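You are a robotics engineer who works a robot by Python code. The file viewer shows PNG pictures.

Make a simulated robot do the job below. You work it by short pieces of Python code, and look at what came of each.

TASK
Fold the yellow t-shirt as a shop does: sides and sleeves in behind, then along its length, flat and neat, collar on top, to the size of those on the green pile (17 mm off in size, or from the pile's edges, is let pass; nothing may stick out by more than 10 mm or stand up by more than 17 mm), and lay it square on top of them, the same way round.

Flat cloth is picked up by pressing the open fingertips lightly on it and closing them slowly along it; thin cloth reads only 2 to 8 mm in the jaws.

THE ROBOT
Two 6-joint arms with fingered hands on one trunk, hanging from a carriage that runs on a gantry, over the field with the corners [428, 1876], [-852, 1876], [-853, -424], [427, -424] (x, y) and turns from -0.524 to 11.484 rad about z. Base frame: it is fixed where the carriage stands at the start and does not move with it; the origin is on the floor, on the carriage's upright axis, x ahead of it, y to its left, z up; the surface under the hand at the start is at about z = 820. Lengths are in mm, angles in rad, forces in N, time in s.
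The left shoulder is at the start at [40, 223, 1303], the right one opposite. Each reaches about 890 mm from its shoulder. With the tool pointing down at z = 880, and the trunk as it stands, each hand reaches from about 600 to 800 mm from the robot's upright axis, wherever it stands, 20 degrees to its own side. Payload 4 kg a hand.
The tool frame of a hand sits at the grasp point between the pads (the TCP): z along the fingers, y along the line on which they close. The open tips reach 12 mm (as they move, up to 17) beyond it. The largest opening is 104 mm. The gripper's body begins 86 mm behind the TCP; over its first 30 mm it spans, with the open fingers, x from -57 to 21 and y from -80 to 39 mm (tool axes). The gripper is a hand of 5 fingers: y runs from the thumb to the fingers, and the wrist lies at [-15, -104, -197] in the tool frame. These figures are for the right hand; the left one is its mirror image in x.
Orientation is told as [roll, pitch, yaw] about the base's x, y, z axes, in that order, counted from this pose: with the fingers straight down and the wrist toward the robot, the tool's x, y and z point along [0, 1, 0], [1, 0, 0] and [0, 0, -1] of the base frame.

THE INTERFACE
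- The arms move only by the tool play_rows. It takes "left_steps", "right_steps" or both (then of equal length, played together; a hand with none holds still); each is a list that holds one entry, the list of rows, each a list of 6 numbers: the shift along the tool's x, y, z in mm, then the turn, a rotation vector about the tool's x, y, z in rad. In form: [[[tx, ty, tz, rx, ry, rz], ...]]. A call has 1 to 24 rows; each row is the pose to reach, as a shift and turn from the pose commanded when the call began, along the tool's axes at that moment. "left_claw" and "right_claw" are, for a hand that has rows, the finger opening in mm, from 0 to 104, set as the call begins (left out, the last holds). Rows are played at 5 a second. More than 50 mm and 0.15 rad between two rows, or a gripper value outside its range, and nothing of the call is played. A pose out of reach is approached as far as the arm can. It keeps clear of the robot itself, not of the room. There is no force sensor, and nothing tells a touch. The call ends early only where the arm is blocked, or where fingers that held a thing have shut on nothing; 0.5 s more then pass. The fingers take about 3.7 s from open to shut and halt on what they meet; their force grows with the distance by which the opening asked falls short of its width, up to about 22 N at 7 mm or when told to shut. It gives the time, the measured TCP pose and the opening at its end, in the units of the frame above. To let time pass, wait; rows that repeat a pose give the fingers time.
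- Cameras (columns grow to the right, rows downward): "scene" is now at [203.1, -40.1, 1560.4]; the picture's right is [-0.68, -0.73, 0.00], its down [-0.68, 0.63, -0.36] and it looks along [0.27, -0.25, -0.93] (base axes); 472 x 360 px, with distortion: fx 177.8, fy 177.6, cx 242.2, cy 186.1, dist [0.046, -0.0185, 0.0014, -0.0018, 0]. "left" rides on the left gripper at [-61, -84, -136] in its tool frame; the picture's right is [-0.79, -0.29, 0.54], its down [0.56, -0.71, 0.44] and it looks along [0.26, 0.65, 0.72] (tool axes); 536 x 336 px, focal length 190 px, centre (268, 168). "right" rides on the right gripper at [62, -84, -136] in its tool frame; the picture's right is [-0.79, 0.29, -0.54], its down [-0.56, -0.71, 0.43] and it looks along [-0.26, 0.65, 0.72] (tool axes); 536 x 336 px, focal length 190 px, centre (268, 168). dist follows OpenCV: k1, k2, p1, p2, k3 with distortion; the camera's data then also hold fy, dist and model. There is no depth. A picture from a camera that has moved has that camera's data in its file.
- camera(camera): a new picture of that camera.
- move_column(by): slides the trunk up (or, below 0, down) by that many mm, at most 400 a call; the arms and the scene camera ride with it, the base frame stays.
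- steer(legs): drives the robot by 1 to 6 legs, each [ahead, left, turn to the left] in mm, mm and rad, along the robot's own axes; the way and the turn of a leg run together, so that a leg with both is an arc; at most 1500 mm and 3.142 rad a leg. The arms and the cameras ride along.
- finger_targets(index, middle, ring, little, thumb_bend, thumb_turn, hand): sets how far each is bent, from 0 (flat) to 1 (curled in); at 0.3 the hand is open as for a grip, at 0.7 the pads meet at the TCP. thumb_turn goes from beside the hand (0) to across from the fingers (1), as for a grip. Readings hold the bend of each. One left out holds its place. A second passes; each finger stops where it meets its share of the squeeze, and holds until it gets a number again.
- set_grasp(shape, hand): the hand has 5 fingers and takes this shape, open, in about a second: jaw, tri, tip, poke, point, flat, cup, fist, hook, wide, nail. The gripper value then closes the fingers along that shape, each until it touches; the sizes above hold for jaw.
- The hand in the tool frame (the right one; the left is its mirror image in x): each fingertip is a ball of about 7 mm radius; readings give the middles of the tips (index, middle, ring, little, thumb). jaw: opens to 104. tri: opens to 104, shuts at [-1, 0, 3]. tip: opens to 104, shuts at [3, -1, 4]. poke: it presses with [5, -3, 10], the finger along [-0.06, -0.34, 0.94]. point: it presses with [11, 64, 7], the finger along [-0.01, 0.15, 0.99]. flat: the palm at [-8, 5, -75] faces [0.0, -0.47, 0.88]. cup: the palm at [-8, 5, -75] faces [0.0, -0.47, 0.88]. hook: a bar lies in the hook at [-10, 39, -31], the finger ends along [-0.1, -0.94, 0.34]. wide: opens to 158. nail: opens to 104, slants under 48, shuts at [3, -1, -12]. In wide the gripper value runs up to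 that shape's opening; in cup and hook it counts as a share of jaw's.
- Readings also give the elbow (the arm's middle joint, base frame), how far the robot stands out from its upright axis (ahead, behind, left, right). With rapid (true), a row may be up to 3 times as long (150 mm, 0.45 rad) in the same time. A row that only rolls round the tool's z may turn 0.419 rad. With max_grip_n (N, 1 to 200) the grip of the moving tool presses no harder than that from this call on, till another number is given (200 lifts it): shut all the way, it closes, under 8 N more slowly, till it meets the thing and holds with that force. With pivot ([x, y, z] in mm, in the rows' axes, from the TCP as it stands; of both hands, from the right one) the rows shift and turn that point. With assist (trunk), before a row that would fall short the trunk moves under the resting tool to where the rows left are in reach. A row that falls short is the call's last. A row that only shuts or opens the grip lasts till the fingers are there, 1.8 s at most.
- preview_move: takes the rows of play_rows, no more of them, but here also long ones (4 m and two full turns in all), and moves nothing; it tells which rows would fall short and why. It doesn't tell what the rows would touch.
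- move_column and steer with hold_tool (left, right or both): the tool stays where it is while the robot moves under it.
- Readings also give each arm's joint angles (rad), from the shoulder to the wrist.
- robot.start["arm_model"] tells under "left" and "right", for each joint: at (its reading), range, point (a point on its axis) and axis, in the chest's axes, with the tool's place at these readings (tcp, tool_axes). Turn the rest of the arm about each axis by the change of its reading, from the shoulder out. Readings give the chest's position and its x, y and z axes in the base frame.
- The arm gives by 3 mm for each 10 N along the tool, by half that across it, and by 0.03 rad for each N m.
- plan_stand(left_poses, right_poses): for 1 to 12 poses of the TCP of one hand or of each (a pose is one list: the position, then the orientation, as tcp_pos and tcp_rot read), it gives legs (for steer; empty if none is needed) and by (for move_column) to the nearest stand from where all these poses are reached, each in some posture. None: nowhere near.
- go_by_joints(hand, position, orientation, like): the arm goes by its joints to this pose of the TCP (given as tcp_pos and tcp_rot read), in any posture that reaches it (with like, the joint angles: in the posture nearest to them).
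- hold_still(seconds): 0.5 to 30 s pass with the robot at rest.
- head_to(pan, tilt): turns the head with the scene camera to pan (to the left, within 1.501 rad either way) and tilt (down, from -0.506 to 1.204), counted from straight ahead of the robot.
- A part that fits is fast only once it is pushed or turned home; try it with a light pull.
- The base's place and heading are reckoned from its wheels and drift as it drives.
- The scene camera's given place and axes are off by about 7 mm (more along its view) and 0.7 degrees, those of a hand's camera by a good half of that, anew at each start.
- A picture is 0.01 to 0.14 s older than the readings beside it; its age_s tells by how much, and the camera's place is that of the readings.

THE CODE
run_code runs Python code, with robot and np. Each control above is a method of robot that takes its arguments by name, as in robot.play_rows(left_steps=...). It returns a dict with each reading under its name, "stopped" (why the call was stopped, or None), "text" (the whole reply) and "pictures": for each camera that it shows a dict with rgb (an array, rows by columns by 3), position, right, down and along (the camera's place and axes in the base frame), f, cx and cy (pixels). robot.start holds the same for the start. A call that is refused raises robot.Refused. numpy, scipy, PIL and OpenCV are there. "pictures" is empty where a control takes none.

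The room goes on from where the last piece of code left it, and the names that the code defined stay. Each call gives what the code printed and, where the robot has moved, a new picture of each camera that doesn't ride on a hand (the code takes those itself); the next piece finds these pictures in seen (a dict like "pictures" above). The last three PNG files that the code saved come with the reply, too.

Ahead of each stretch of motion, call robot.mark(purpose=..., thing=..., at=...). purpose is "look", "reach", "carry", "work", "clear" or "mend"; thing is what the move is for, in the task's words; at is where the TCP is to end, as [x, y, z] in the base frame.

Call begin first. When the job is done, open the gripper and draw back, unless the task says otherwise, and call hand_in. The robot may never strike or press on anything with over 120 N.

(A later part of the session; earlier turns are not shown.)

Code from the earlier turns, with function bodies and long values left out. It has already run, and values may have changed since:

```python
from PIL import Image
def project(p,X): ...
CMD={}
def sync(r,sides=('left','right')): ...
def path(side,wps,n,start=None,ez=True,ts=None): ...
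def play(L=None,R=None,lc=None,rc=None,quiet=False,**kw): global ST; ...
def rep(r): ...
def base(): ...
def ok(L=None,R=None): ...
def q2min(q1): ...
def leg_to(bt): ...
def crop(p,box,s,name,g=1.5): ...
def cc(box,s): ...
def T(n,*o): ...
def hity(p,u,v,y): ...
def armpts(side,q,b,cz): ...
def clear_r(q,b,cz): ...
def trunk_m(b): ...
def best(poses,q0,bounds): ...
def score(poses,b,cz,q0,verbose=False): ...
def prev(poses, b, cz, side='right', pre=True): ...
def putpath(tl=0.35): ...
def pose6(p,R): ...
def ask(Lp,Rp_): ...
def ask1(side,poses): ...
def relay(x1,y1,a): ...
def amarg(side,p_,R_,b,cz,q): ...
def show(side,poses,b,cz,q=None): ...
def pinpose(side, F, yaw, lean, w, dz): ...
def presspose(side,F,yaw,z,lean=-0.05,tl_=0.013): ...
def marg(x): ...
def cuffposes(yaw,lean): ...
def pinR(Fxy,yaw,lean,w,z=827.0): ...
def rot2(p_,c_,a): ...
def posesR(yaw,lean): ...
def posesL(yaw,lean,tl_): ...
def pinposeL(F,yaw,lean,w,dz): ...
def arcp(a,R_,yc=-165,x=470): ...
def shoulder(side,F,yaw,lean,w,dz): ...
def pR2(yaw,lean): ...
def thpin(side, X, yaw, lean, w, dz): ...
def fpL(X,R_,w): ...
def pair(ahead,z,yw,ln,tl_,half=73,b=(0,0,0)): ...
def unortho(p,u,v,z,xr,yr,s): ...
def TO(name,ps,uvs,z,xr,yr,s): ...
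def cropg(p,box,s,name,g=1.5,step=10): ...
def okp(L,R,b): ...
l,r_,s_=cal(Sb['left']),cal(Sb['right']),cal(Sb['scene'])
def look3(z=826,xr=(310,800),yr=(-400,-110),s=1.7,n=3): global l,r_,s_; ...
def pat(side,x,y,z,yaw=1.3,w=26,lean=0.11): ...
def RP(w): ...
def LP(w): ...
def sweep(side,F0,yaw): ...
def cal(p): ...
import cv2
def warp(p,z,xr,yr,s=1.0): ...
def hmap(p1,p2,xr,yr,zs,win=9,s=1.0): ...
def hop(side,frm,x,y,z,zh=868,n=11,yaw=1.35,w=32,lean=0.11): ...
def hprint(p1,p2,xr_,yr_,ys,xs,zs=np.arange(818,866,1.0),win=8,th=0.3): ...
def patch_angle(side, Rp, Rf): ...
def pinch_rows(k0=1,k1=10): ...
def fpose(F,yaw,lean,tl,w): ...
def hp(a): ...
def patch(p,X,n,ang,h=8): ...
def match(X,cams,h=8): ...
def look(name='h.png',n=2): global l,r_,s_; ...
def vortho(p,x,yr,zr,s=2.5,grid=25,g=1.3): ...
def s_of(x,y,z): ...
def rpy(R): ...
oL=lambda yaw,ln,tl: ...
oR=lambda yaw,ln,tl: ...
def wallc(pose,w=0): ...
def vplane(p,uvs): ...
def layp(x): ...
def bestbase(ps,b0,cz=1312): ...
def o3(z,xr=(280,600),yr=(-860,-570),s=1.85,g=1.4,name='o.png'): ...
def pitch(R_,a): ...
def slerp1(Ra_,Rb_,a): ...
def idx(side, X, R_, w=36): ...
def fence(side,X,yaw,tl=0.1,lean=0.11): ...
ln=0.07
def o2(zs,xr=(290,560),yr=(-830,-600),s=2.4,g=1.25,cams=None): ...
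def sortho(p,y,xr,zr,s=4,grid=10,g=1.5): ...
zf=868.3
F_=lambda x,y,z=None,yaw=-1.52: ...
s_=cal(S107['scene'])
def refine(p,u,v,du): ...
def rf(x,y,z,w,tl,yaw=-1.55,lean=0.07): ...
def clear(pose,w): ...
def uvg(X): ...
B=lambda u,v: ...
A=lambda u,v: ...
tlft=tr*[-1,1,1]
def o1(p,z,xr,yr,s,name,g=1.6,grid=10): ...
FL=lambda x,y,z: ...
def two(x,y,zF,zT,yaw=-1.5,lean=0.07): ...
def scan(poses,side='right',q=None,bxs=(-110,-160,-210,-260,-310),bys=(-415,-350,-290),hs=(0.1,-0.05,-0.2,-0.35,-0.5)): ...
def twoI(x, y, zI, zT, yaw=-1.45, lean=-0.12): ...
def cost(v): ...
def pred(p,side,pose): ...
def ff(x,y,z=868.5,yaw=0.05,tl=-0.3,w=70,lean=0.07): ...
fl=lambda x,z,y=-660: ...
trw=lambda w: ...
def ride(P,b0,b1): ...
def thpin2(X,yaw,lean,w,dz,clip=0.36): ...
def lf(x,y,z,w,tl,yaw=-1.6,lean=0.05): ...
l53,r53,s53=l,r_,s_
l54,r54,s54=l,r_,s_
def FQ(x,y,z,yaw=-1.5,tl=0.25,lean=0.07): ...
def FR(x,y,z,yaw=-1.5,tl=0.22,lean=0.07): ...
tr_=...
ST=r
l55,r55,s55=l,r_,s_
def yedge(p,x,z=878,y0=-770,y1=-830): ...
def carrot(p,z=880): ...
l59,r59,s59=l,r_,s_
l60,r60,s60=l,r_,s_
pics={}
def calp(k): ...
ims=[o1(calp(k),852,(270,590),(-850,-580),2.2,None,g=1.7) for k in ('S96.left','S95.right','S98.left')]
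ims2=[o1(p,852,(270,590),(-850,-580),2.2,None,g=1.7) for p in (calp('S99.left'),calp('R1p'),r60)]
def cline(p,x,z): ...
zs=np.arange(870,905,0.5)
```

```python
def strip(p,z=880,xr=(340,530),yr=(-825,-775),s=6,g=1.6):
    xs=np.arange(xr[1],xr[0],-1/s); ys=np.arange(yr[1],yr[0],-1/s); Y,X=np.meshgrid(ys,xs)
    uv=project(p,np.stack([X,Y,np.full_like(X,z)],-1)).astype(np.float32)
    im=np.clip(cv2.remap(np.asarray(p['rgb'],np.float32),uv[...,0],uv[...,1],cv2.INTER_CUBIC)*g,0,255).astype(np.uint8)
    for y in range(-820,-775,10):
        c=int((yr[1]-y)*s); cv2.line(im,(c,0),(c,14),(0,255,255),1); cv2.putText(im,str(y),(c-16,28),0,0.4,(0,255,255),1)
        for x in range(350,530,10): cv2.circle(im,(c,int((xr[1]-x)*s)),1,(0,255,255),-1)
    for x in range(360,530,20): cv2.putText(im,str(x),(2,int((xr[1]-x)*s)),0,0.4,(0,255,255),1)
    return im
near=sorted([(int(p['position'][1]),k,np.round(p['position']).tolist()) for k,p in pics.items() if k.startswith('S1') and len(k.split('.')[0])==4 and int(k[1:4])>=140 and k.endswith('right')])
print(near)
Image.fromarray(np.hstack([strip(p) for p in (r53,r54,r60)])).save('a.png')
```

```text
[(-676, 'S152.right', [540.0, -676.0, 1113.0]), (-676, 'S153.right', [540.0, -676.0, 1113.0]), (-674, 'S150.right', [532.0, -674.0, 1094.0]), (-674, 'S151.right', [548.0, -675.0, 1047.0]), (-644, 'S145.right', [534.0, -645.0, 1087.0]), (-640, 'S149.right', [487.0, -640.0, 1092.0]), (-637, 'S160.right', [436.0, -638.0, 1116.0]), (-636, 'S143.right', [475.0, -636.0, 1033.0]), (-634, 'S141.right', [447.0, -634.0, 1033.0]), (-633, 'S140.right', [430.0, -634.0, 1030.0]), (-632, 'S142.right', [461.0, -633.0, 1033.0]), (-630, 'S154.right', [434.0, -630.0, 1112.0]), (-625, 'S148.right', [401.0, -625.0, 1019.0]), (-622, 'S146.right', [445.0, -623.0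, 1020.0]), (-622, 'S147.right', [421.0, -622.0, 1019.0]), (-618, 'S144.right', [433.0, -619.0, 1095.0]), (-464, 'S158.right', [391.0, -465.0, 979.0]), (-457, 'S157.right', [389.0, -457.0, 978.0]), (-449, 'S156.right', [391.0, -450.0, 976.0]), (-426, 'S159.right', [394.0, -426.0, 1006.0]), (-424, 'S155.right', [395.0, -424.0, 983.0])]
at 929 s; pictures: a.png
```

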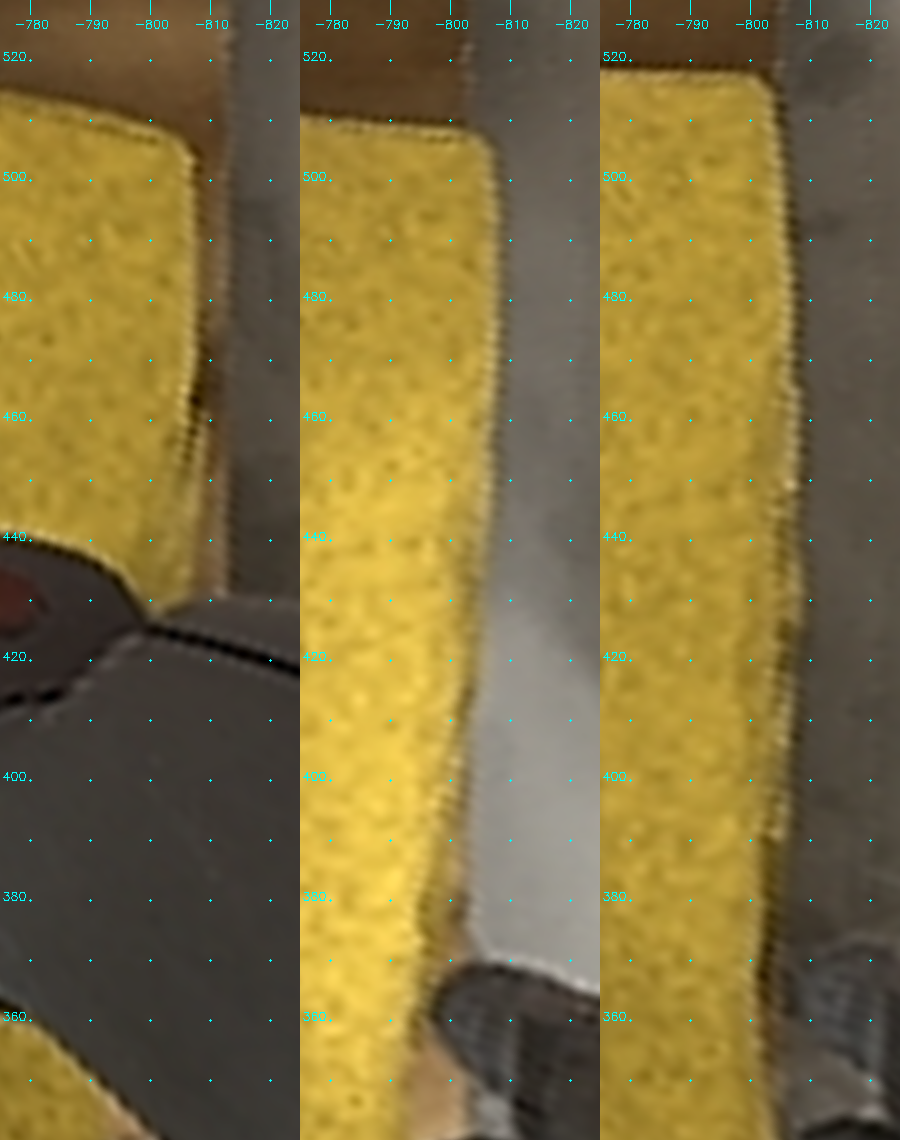

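```python
import linecache
ks=sorted([k for k in linecache.cache if k.startswith('code')],key=lambda s:int(s[4:]))
print(len(ks),ks[0],ks[-1])
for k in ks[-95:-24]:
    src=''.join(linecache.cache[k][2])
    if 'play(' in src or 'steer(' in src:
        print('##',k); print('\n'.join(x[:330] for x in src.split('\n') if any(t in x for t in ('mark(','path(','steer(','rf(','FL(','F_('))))
```

```text
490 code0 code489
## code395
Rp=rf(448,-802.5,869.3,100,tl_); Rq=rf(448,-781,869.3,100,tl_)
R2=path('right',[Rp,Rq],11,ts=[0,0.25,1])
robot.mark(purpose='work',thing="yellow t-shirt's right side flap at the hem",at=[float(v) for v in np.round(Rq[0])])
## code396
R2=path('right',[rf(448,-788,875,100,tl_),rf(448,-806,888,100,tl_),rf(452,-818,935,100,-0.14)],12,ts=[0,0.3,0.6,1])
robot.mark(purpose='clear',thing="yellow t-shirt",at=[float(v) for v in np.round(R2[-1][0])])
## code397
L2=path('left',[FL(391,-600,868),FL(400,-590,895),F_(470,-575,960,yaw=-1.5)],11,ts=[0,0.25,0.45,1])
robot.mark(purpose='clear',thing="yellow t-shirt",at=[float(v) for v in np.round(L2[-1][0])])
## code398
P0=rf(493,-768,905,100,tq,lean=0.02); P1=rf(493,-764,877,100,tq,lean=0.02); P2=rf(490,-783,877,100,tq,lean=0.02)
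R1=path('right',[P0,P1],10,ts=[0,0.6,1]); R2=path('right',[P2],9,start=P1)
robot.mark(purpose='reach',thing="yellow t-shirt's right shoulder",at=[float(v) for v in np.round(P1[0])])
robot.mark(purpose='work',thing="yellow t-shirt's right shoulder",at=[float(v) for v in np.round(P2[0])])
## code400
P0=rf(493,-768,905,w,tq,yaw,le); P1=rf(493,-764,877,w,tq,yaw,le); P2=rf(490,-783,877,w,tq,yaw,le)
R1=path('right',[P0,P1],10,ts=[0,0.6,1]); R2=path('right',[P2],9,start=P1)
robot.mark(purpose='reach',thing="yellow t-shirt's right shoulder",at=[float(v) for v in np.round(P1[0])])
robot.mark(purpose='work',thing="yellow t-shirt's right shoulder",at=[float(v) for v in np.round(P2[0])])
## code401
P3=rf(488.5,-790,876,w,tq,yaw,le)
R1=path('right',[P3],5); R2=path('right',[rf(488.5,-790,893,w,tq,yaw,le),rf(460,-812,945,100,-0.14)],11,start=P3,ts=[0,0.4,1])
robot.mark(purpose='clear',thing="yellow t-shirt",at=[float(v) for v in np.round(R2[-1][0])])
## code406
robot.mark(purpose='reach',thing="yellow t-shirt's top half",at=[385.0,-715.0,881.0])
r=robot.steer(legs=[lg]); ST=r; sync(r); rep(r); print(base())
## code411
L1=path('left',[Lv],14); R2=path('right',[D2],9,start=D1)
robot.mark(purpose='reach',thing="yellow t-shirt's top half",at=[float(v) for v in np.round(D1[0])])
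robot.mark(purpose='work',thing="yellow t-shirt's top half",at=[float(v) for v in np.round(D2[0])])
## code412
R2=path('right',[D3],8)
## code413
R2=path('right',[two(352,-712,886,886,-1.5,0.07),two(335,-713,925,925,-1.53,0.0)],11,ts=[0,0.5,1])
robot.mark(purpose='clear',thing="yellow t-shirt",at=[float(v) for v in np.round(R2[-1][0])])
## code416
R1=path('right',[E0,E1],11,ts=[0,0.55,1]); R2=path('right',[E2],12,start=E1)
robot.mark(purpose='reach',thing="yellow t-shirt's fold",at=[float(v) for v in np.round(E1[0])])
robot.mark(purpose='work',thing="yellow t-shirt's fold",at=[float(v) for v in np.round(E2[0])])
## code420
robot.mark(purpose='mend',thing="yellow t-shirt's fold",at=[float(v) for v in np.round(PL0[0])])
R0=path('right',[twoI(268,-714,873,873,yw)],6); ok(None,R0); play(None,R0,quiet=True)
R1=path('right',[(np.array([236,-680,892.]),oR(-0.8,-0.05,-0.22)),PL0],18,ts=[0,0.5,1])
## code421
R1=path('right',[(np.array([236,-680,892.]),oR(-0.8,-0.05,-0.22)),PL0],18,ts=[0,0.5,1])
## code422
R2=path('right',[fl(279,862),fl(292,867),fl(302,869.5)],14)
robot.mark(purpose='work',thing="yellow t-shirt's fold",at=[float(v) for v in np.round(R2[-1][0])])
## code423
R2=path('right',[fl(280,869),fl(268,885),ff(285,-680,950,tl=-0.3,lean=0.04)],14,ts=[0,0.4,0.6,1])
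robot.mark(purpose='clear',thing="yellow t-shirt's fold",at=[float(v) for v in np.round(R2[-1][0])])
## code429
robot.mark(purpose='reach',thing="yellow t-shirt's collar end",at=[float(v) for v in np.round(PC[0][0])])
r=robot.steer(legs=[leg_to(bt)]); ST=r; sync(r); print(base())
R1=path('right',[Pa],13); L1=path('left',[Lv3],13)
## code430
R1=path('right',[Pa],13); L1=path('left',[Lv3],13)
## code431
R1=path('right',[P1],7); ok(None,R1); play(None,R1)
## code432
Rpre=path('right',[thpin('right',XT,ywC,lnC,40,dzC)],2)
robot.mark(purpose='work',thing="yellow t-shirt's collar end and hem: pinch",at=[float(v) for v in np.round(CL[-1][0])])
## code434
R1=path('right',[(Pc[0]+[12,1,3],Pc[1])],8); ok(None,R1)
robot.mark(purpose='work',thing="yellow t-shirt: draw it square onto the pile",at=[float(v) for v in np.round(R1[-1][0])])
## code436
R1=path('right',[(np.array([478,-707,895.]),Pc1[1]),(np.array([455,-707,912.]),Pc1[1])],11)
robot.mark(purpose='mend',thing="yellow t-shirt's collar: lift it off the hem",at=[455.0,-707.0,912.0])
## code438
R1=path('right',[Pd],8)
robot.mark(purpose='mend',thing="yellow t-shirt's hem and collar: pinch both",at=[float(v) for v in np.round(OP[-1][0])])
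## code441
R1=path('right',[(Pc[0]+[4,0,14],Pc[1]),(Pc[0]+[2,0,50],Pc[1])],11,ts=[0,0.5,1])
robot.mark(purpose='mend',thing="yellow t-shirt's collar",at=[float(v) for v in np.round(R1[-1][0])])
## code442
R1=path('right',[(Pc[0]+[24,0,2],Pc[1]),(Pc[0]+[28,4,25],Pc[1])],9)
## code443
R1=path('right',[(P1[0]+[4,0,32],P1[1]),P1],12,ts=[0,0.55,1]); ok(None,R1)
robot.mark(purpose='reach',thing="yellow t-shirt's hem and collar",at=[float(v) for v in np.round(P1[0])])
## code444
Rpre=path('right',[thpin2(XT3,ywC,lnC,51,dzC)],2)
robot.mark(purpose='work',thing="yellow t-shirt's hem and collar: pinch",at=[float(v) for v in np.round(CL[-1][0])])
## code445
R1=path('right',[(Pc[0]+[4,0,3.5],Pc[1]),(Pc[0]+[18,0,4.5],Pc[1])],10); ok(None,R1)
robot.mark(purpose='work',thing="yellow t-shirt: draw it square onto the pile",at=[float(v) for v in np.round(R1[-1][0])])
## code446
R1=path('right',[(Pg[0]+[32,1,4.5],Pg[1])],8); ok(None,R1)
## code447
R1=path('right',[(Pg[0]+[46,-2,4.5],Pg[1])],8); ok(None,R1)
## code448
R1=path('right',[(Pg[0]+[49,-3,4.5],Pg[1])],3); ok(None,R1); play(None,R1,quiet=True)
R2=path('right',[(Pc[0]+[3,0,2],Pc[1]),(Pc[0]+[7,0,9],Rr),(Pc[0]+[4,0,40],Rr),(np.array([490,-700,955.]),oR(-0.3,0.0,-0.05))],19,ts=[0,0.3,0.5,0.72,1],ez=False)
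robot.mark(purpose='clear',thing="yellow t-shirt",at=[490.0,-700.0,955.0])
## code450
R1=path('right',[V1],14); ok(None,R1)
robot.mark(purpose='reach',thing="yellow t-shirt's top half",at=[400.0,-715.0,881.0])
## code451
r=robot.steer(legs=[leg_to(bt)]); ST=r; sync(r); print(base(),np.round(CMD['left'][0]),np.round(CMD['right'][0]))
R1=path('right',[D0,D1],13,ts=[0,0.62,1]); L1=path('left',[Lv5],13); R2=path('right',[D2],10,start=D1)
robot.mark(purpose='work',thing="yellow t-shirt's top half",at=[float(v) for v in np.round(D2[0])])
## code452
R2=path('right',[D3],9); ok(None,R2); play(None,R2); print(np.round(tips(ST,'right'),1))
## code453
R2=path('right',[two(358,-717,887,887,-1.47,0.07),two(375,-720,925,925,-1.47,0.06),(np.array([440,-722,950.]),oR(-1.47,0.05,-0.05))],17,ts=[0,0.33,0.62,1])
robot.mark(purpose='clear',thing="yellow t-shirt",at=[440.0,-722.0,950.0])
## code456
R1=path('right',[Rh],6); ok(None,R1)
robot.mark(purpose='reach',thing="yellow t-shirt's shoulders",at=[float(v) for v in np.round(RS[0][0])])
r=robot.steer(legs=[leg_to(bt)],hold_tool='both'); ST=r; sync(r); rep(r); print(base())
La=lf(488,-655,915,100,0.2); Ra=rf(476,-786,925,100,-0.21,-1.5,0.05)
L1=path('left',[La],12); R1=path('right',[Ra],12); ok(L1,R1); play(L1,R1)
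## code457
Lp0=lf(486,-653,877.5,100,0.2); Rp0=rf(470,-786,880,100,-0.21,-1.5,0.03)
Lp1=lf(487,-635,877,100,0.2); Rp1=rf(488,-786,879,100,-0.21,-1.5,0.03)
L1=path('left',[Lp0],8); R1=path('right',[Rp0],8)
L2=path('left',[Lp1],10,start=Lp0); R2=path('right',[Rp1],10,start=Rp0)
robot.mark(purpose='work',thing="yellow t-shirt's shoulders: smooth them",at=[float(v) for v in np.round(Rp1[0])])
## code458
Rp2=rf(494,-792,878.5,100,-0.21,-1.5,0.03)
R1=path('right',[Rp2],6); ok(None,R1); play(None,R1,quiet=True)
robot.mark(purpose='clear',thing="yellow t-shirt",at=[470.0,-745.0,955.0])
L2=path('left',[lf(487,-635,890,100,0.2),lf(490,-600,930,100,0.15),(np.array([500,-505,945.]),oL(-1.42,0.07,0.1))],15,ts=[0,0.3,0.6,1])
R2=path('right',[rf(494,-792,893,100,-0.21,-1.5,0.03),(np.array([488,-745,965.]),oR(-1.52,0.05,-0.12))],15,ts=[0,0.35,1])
at 929 s; pictures: none, as the robot has not moved
```

```python
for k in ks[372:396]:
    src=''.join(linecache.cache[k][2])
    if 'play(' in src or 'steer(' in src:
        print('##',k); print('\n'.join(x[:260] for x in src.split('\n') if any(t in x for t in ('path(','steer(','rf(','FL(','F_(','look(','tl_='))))
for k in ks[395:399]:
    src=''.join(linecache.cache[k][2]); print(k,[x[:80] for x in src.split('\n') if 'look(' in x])
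print(sorted([(k,np.round(p['position']).tolist()) for k,p in pics.items() if k.startswith('S1') and len(k.split('.')[0])==4 and 118<=int(k[1:4])<140 and k.endswith('right')]))
```

```text
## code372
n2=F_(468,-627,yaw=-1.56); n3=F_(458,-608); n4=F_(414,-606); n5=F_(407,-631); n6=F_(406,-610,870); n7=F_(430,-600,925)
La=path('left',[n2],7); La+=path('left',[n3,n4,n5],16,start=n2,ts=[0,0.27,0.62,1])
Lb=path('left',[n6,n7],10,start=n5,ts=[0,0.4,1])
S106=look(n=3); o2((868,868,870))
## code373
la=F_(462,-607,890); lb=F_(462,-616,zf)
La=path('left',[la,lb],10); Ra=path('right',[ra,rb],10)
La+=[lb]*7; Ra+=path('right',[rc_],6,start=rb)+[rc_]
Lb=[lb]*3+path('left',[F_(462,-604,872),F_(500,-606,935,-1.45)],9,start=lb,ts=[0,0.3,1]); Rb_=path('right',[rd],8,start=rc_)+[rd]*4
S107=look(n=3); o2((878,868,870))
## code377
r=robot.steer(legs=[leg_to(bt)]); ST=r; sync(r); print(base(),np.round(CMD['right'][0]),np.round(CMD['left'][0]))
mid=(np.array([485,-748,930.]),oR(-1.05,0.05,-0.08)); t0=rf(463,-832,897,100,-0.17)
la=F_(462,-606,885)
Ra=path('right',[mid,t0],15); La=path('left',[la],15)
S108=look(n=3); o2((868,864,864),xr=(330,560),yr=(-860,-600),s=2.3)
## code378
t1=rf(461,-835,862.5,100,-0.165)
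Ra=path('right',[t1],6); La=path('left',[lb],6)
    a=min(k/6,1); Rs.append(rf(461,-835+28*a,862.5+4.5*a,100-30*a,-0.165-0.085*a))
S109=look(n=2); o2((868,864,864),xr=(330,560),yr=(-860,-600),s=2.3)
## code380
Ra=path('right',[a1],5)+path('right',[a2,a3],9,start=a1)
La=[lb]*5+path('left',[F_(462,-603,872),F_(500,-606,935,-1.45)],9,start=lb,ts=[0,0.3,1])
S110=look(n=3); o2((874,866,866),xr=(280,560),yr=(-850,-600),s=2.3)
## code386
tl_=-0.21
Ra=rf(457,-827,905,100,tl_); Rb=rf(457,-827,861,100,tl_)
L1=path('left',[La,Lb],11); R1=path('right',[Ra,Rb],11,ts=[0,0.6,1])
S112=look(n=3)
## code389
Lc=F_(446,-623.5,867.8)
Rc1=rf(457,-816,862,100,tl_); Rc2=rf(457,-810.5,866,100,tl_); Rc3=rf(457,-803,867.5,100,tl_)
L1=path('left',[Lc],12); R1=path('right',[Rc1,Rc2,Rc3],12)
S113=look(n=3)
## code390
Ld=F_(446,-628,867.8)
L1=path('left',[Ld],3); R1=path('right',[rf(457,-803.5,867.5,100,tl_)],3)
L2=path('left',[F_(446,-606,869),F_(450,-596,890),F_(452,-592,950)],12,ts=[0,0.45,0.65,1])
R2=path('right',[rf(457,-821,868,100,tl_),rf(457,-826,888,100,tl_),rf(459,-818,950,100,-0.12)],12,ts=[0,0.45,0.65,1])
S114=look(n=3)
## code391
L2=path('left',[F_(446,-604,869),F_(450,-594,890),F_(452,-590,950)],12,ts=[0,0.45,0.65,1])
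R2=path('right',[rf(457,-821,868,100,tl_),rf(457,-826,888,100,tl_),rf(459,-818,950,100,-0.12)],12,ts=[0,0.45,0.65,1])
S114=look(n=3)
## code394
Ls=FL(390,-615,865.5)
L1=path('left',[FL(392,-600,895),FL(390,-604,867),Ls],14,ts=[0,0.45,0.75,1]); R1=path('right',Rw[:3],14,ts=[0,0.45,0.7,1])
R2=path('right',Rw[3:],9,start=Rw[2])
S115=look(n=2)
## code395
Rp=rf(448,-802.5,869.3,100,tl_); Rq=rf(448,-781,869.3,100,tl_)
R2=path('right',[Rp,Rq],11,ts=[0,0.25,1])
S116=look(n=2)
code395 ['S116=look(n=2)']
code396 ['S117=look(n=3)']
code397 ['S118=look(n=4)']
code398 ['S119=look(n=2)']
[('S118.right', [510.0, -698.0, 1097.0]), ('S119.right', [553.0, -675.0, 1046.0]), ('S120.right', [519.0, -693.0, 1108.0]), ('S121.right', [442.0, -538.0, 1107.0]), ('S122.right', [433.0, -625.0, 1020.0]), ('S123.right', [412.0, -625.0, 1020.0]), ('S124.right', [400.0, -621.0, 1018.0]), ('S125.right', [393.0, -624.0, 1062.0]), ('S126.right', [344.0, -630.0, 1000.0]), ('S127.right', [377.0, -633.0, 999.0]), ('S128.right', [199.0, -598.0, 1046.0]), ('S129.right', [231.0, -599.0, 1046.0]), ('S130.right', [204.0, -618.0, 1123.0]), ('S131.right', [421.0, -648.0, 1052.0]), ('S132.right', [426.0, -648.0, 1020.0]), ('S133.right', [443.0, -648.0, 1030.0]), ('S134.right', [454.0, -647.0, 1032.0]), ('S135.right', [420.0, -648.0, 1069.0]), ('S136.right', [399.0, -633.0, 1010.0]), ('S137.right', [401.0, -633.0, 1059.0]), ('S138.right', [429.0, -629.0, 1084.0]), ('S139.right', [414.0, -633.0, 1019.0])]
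at 929 s; pictures: none, as the robot has not moved
```

```python
def autocrop(k,name,s=None,g=1.8,pad=8):
    p=calp(k); W=np.array([[x,y,z] for x in (308,540) for y in (-615,-812) for z in (820,860)],float); uv=project(p,W)
    b=(int(max(0,uv[:,0].min()-pad)),int(max(0,uv[:,1].min()-pad)),int(min(536,uv[:,0].max()+pad)),int(min(336,uv[:,1].max()+pad)))
    s=s or max(2,int(1150/max(b[2]-b[0],b[3]-b[1]))); cropg(p,b,s,name,g=g); print(k,b,s)
autocrop('S42.left','a.png'); autocrop('S99.left','b.png'); autocrop('S16.left','c.png')
```

```text
S42.left (212, 21, 333, 145) 9
S99.left (206, 149, 458, 336) 4
S16.left (324, 0, 536, 87) 5
at 929 s; pictures: a.png, b.png, c.png
```

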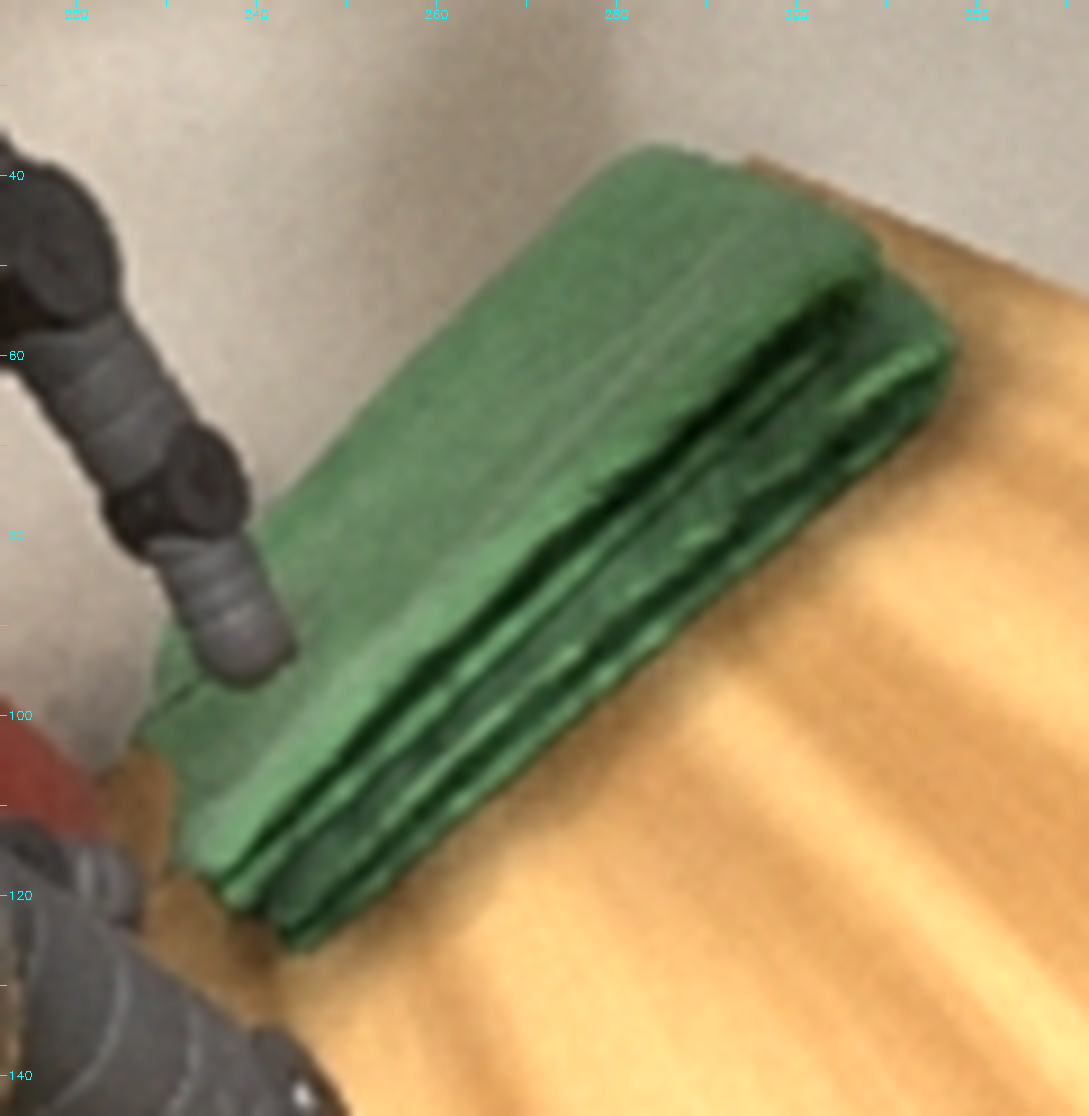

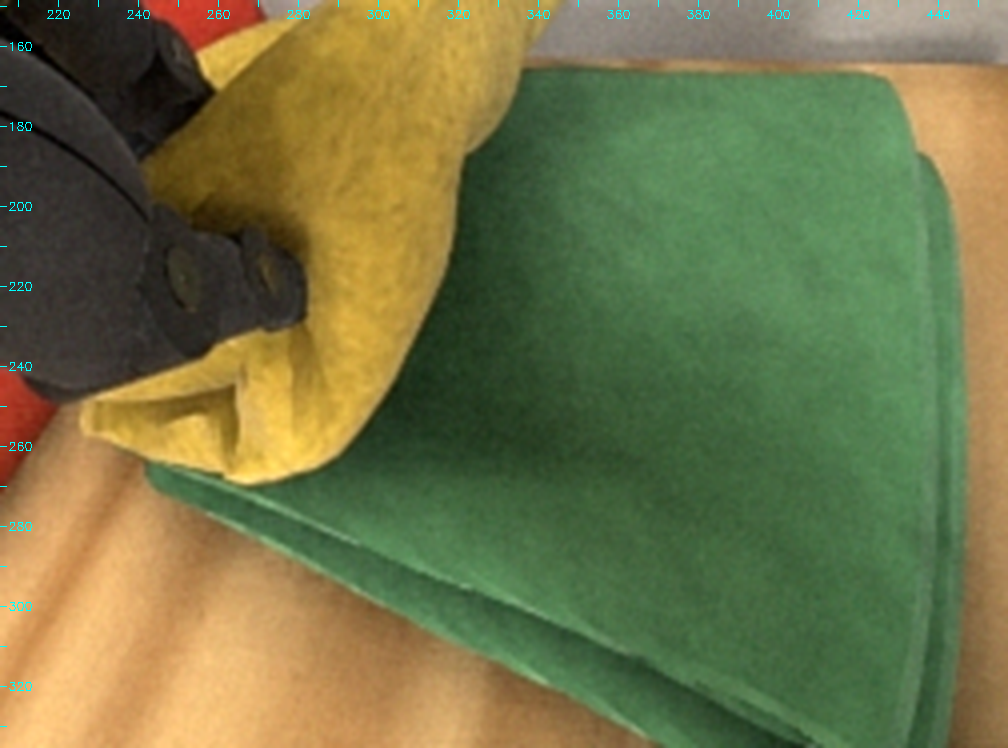

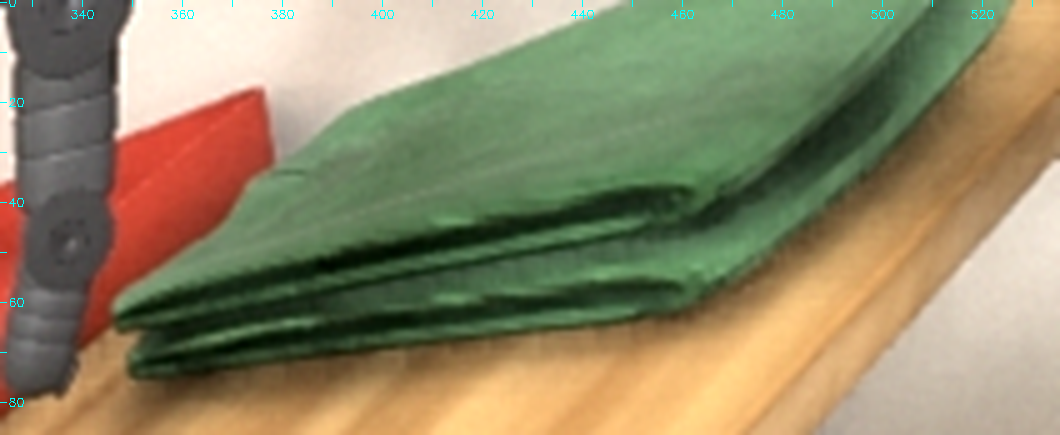

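```python
b0=base()
hp=np.array([[11,56.2,4.2],[-53.4,52.2,-17.5],[0.3,-57.9,2.8],[-15,-104,-197],[24,74,-45],[-61,74,-45],[62,-84,-136],[-10,39,-116]])
for b in (b0,(-150,-250,-0.12),(-130,-300,-0.15)):
  print(b)
  for (x,y,z,yaw,tl,le) in ((400,-740,935,-1.5,-0.4,0.0),(380,-745,940,-1.5,-0.45,0.1),(410,-758,945,-1.5,-0.5,0.05),(380,-735,930,-1.5,-0.3,0.15)):
    P=(np.array([x,y,z],float),oR(yaw,le,tl)); Hh=P[0]+hp@P[1].T
    m,q,PP,ms=amarg('right',*P,b,1312,np.array(ST['right_joint angles']))
    print('  ',(x,y,z,tl,le),'cam',np.round(Hh[6]),'ymin',round(Hh[:,1].min()),'tipz',round(Hh[:3,2].min()),'m',round(m),np.round(ms),np.round(q,2))
```

```text
(-197.3, -146.1, -0.082)
   (400, -740, 935, -0.4, 0.0) cam [ 460. -711. 1093.] ymin -830 tipz 909 m -103 [ 286.  -33.  333.  205.  376.  223.   55. 1143.] [ 1.18  0.36  0.    0.23 -0.08 -1.32  1.07]
   (380, -745, 940, -0.45, 0.1) cam [ 427. -728. 1104.] ymin -833 tipz 913 m -1 [ 312.   -1.  301.  185.  370.  237.   24. 1113.] [ 1.07  0.43  0.    0.45  0.07 -1.38  1.1 ]
   (410, -758, 945, -0.5, 0.05) cam [ 464. -747. 1107.] ymin -848 tipz 915 m -279 [ 316.   33.  267.  166.  387.  250.   30. 1140.] [ 1.16  0.44  0.    0.67  0.08 -1.45  1.02]
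   (380, -735, 930, -0.3, 0.15) cam [ 418. -694. 1092.] ymin -821 tipz 911 m 56 [ 299.   56.  244.  169.  346.  247.   66. 1045.] [ 0.83  0.4   0.    0.83 -0.   -1.44  1.22]
(-150, -250, -0.12)
   (400, -740, 935, -0.4, 0.0) cam [ 460. -711. 1093.] ymin -830 tipz 909 m 40 [ 230.   91.  209.   75.  348.  310.   40. 1017.] [ 0.77  0.23  0.    1.06 -0.06 -1.75  1.21]
   (380, -745, 940, -0.45, 0.1) cam [ 427. -728. 1104.] ymin -833 tipz 913 m 25 [248. 123. 177.  62. 333. 319.  25. 994.] [ 0.65  0.31  0.    1.27  0.09 -1.79  1.29]
   (410, -758, 945, -0.5, 0.05) cam [ 464. -747. 1107.] ymin -848 tipz 915 m 0 [ 259.   77.  223.   83.  348.  305.    0. 1039.] [ 0.84  0.3   0.    0.96  0.08 -1.72  1.21]
   (380, -735, 930, -0.3, 0.15) cam [ 418. -694. 1092.] ymin -821 tipz 911 m 35 [205. 137. 163.  85. 326. 303.  67.  35.] [ 0.56  0.24  0.    1.37 -0.1  -1.72  1.32]
(-130, -300, -0.15)
   (400, -740, 935, -0.4, 0.0) cam [ 460. -711. 1093.] ymin -830 tipz 909 m 41 [175. 118. 182.  46. 344. 329.  41. 991.] [ 0.68  0.12  0.    1.24 -0.15 -1.85  1.23]
   (380, -745, 940, -0.45, 0.1) cam [ 427. -728. 1104.] ymin -833 tipz 913 m 25 [188. 148. 152.  36. 328. 336.  25. 970.] [ 0.58  0.19  0.    1.43 -0.01 -1.88  1.31]
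   (410, -758, 945, -0.5, 0.05) cam [ 464. -747. 1107.] ymin -848 tipz 915 m 1 [ 211.  111.  189.   48.  338.  328.    1. 1006.] [ 0.73  0.2   0.    1.19  0.02 -1.84  1.26]
   (380, -735, 930, -0.3, 0.15) cam [ 418. -694. 1092.] ymin -821 tipz 911 m 65 [140. 157. 143.  65. 328. 316.  67. 952.] [ 0.5   0.1   0.    1.49 -0.22 -1.78  1.31]
at 929 s; pictures: none, as the robot has not moved
```

```python
Pv=(np.array([370,-742,941.]),oR(-1.5,0.12,-0.44)); Hh=Pv[0]+hp@Pv[1].T; print(np.round(Hh))
show('right',[Pv],base(),1312,ST['right_joint angles'])
Rr=path('right',[Pv],8); ok(None,Rr)
robot.mark(purpose='look',thing="yellow t-shirt's right edge",at=Pv[0].tolist())
r=play(None,Rr,quiet=True); print(r['right_tcp_pos'],r['stopped'])
S161=look(n=5); l61,r61,s61=l,r_,s_; print(np.round(r61['position']))
Image.fromarray(np.hstack([strip(p,xr=(310,530),s=5) for p in (r60,r61)])).save('a.png')
Image.fromarray(o1(r61,880,(285,545),(-830,-595),4,None,g=1.2)).save('b.png')
```

```text
[[ 385. -791.  914.]
 [ 319. -798.  929.]
 [ 367. -689.  963.]
 [ 331. -733. 1161.]
 [ 395. -828.  953.]
 [ 310. -829.  943.]
 [ 414. -724. 1106.]
 [ 352. -827. 1028.]]
r [ 370. -742.  941.] [ 0.93  0.45  0.    0.7   0.13 -1.49  1.14] m 29 lim 6 elb [  77. -542. 1150.] wr [ 331. -733. 1161.]
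[370.2, -742.1, 941.5] None
[ 415. -720. 1109.]
at 931 s; pictures: scene, a.png, _t.png, b.png
```

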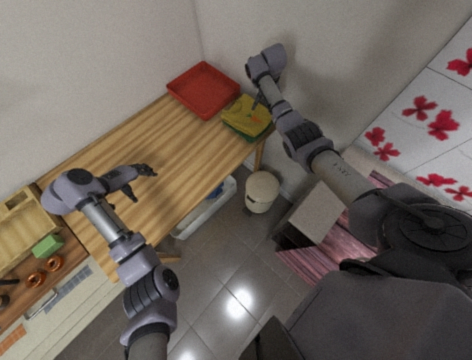

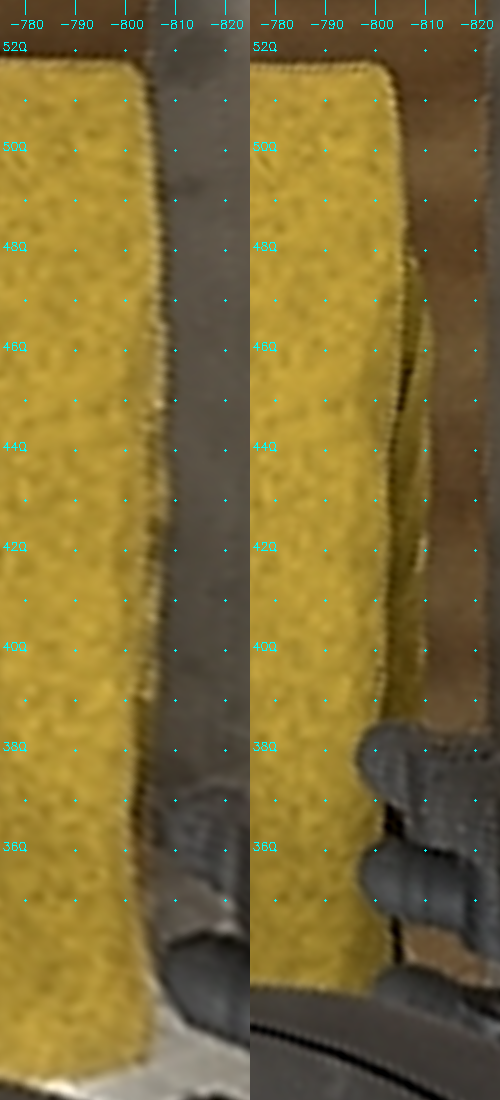

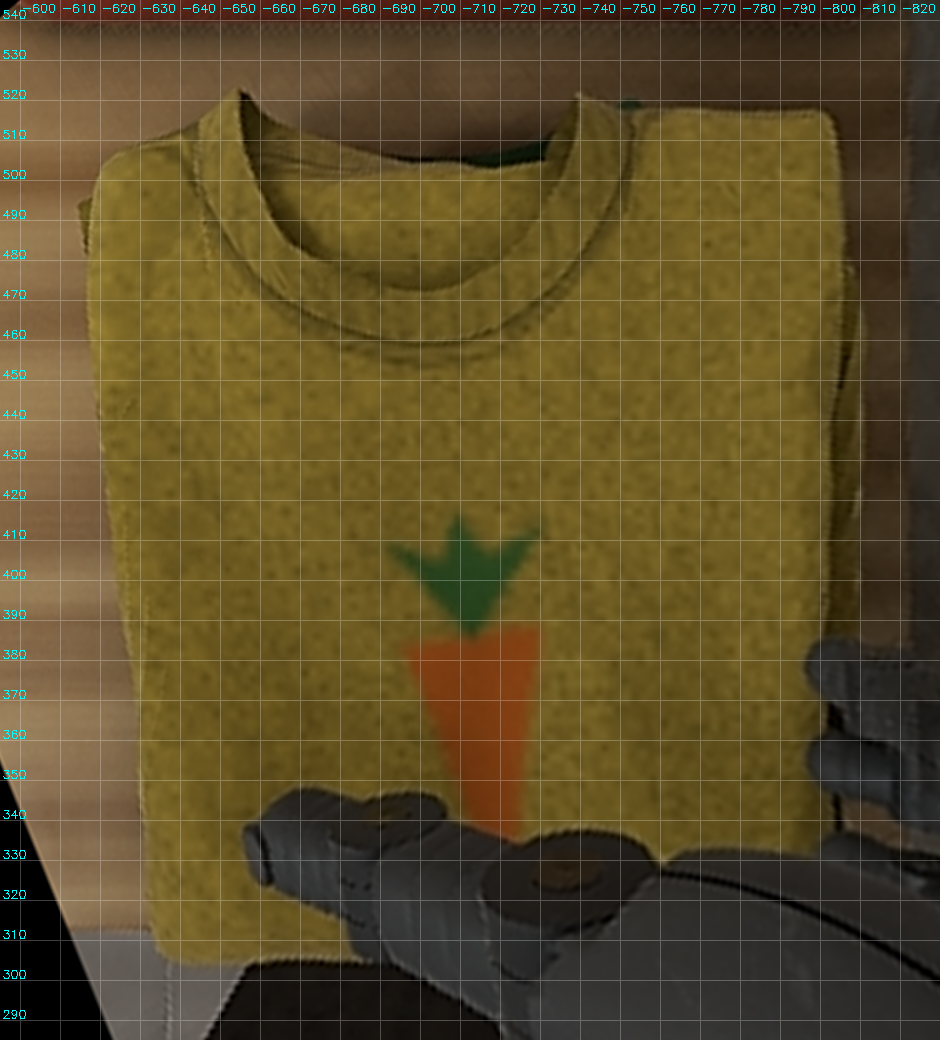

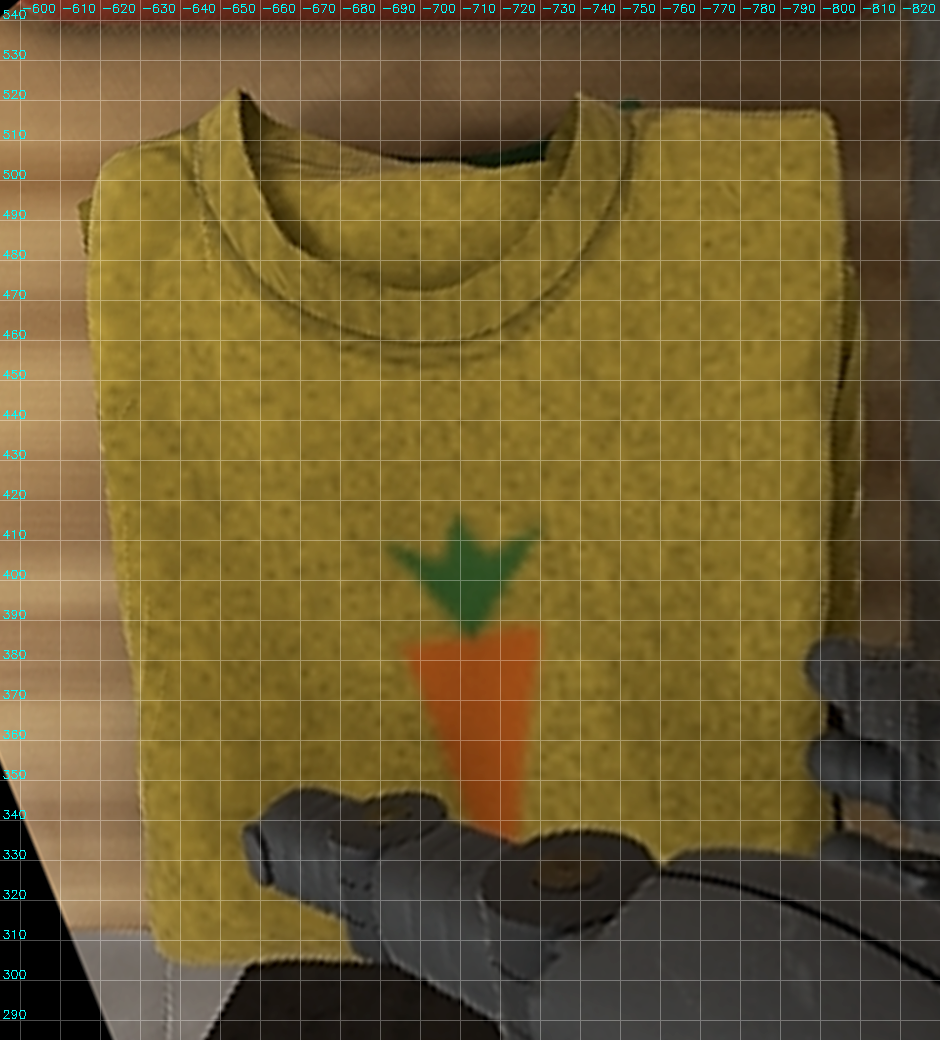

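```python
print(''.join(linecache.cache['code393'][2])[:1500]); print('-----'); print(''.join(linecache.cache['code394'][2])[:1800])
ims=[]
for k in ('S112.right','S114.right','S115.right','S116.right','S117.right','S118.right'):
    p=calp(k); print(k,np.round(p['position']))
    ims.append(o1(p,872,(340,540),(-840,-750),3.3,None,g=1.4))
Image.fromarray(np.hstack(ims)).save('a.png')
```

```text
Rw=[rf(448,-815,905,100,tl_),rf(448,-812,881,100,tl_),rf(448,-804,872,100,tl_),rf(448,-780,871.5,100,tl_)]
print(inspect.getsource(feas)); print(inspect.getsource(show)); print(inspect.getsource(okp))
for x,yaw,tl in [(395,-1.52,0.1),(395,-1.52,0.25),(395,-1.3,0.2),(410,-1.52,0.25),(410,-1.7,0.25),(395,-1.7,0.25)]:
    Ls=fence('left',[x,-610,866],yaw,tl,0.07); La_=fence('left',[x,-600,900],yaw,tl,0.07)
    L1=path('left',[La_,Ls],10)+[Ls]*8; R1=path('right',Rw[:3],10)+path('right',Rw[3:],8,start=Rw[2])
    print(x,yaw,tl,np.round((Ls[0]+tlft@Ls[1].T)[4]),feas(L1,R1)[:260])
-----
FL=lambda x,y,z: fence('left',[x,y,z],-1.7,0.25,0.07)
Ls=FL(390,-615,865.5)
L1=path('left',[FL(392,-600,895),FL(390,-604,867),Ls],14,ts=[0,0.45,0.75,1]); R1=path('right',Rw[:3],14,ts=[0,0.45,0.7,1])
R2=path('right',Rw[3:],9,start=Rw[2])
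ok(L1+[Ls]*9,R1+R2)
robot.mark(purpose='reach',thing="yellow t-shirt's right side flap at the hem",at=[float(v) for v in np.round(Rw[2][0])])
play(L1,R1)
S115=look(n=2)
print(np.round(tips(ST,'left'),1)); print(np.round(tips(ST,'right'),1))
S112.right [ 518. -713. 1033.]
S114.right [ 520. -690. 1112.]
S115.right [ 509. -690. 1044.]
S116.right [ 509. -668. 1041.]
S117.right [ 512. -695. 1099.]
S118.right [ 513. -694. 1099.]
at 931 s; pictures: _t.png, a.png
```

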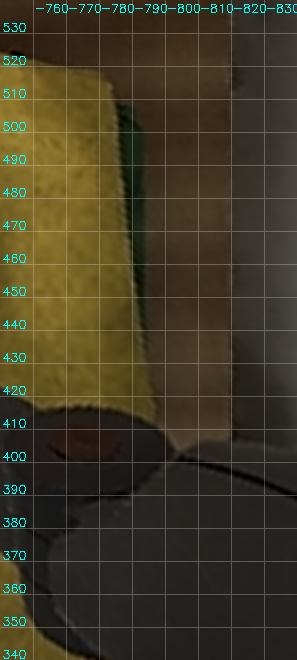

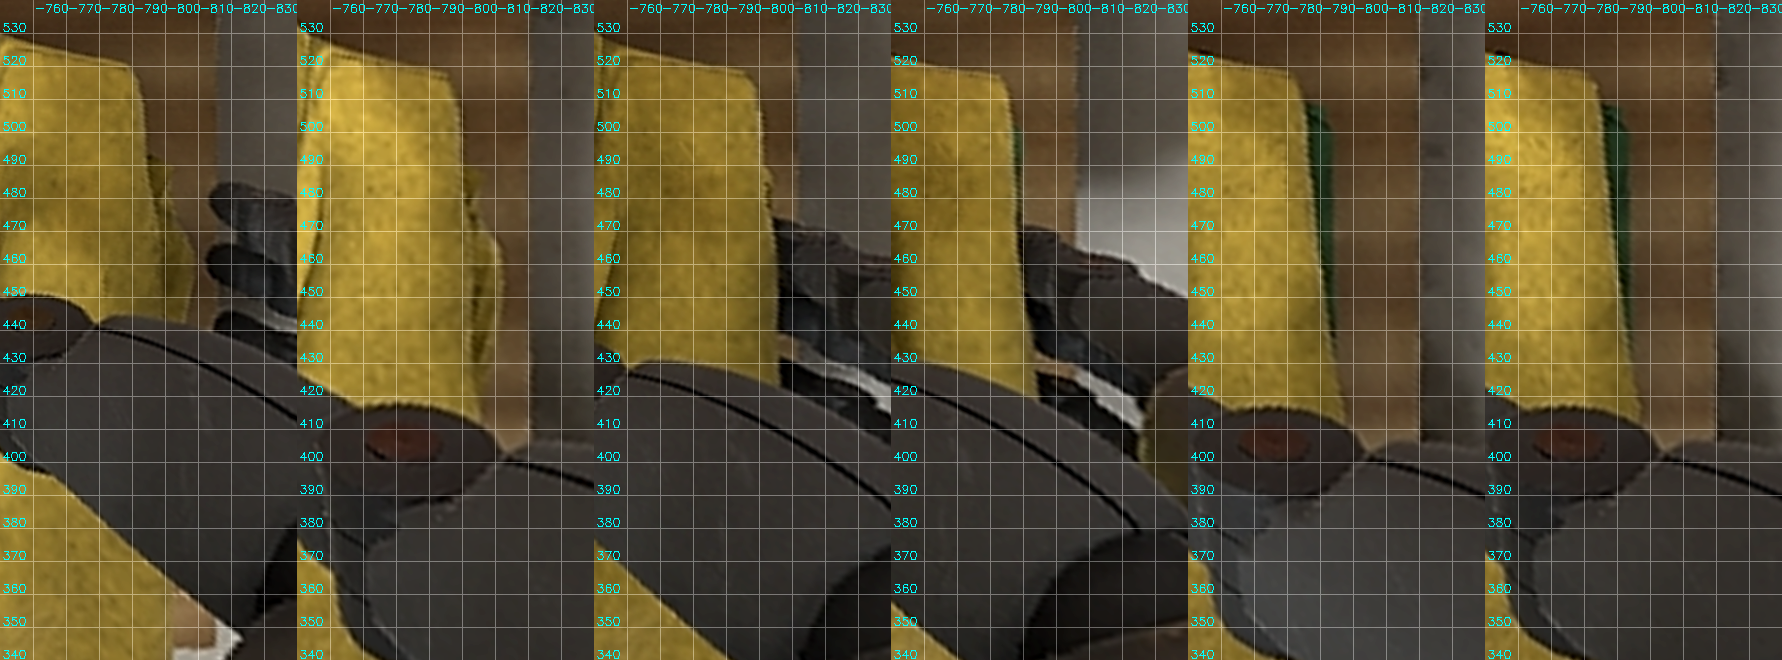

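```python
b0=base(); bt=(-115,-400,-0.245)
print('ln,zf',ln,zf)
for a in (0.33,0.66,1.0):
    b=tuple(np.array(b0)+a*(np.array(bt)-np.array(b0))); print(np.round(b,2)); show('right',[CMD['right']],b,1312)
print('left rides to',np.round(ride(CMD['left'],b0,bt)[0]))
tq=-0.3
RT=[rf(438,-820,905,100,tq,yaw=-1.53),rf(438,-815,881,100,tq,yaw=-1.53),rf(438,-805.5,869.3,100,tq,yaw=-1.53),rf(438,-788,869.3,100,tq,yaw=-1.53)]
show('right',RT,bt,1312)
for P in (RT[0],RT[3]): print(np.round(P[0]+np.vstack([tr_[:5],hp[3:]])@P[1].T,1).tolist())
LT=[fence('left',[472,-596,890],-1.49,0.15,0.07),fence('left',[472,-608,866],-1.49,0.15,0.07),fence('left',[472,-614,866],-1.49,0.15,0.07)]
show('left',LT,bt,1312); print(np.round(LT[1][0]+tl_l@LT[1][1].T,1).tolist() if 'tl_l' in globals() else np.round(LT[1][0]+tlft@LT[1][1].T,1).tolist())
```

```text
ln,zf 0.07 868.3
[-170.14 -229.89   -0.14]
r [ 370. -742.  941.] [ 0.71  0.3   0.    1.17  0.07 -1.73  1.26] m 30 lim 6 elb [  59. -590. 1082.] wr [ 331. -733. 1161.]
[-142.98 -313.67   -0.19]
r [ 370. -742.  941.] [ 0.6   0.09  0.    1.41 -0.1  -1.86  1.29] m 30 lim 6 elb [  63. -612. 1046.] wr [ 331. -733. 1161.]
[-115.   -400.     -0.24]
r [ 370. -742.  941.] [ 0.51 -0.18  0.    1.55 -0.36 -1.9   1.25] m 28 lim 0 elb [  71. -611. 1032.] wr [ 331. -733. 1161.]
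left rides to [ 499. -508.  945.]
r [ 446. -767.  926.] [ 0.73 -0.18  0.    1.08 -0.47 -1.68  1.35] m 36 lim 6 elb [ 125. -625. 1079.] wr [ 415. -726. 1144.]
r [ 446. -762.  902.] [ 0.71 -0.19  0.    1.04 -0.48 -1.62  1.38] m 41 lim 6 elb [ 121. -622. 1075.] wr [ 415. -721. 1120.]
r [ 446. -752.  891.] [ 0.69 -0.21  0.    1.02 -0.49 -1.6   1.4 ] m 47 lim 0 elb [ 118. -616. 1072.] wr [ 415. -711. 1108.]
r [ 446. -735.  891.] [ 0.68 -0.24  0.    1.03 -0.52 -1.6   1.41] m 32 lim 0 elb [ 117. -604. 1072.] wr [ 415. -694. 1108.]
[[458.9, -818.8, 906.4], [438.0, -819.6, 905.1], [416.7, -821.2, 906.5], [393.3, -822.7, 924.0], [443.7, -710.5, 940.8], [415.1, -726.2, 1143.8], [469.7, -850.1, 948.9], [385.0, -851.8, 943.3], [496.2, -725.6, 1084.9], [430.4, -838.5, 1024.7]]
[[458.9, -786.8, 870.7], [438.0, -787.6, 869.4], [416.7, -789.2, 870.8], [393.3, -790.7, 888.3], [443.7, -678.5, 905.1], [415.1, -694.2, 1108.1], [469.7, -818.1, 913.2], [385.0, -819.8, 907.6], [496.2, -693.6, 1049.2], [430.4, -806.5, 989.0]]
l [ 458. -540.  886.] [ 0.61 -0.27  0.    1.2   0.51 -1.5  -1.05] m 9 lim 0 elb [ 164. -335. 1058.] wr [ 476. -405. 1064.]
l [ 458. -552.  862.] [ 0.63 -0.28  0.    1.09  0.51 -1.42 -1.09] m 9 lim 0 elb [ 167. -338. 1062.] wr [ 476. -417. 1040.]
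l [ 458. -558.  862.] [ 0.64 -0.29  0.    1.07  0.5  -1.41 -1.09] m 6 lim 0 elb [ 168. -342. 1065.] wr [ 476. -423. 1040.]
[[451.6, -608.8, 868.3], [472.0, -608.5, 866.1], [493.1, -606.0, 868.0], [516.7, -597.7, 883.1], [452.9, -494.6, 851.4]]
at 931 s; pictures: none, as the robot has not moved
```

```python
robot.mark(purpose='reach',thing="yellow t-shirt's right side, lower half",at=np.round(RT[0][0]).tolist())
r=robot.steer(legs=[leg_to(bt)],hold_tool='right'); ST=r; sync(r); rep(r); print(base())
S162=look(n=3); l62,r62,s62=l,r_,s_
Image.fromarray(np.hstack([o1(p,880,(285,545),(-830,-595),3,None,g=1.2) for p in (r61,r62)])).save('b.png')
```

```text
t 936.8 stopped None chest [-113.0, -400.3, 1312.2]
  left [498.6, -502.6, 944.8] [-0.072, -0.098, -1.424] err [0. 0. 0.] w 96.7 bend [0.31, 0.32, 0.32, 0.33, 0.33, 0.98]
     tips [[-11.1, 56.3, 3.3], [9.4, 56.9, 4.0], [31.1, 56.8, 1.3], [53.1, 51.5, -16.8], [0.3, -58.5, 2.1]]
  right [369.5, -739.2, 941.1] [0.12, 0.435, -1.501] err [0. 0. 0.] w 97.5 bend [0.32, 0.31, 0.31, 0.33, 0.19, 0.98]
     tips [[11.0, 56.2, 4.2], [-10.0, 56.6, 4.0], [-31.2, 56.9, 1.0], [-53.4, 52.2, -17.5], [0.3, -57.9, 2.8]]
(-114.3, -402.3, -0.238)
at 937 s; pictures: scene, h.png, _t.png, b.png
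```

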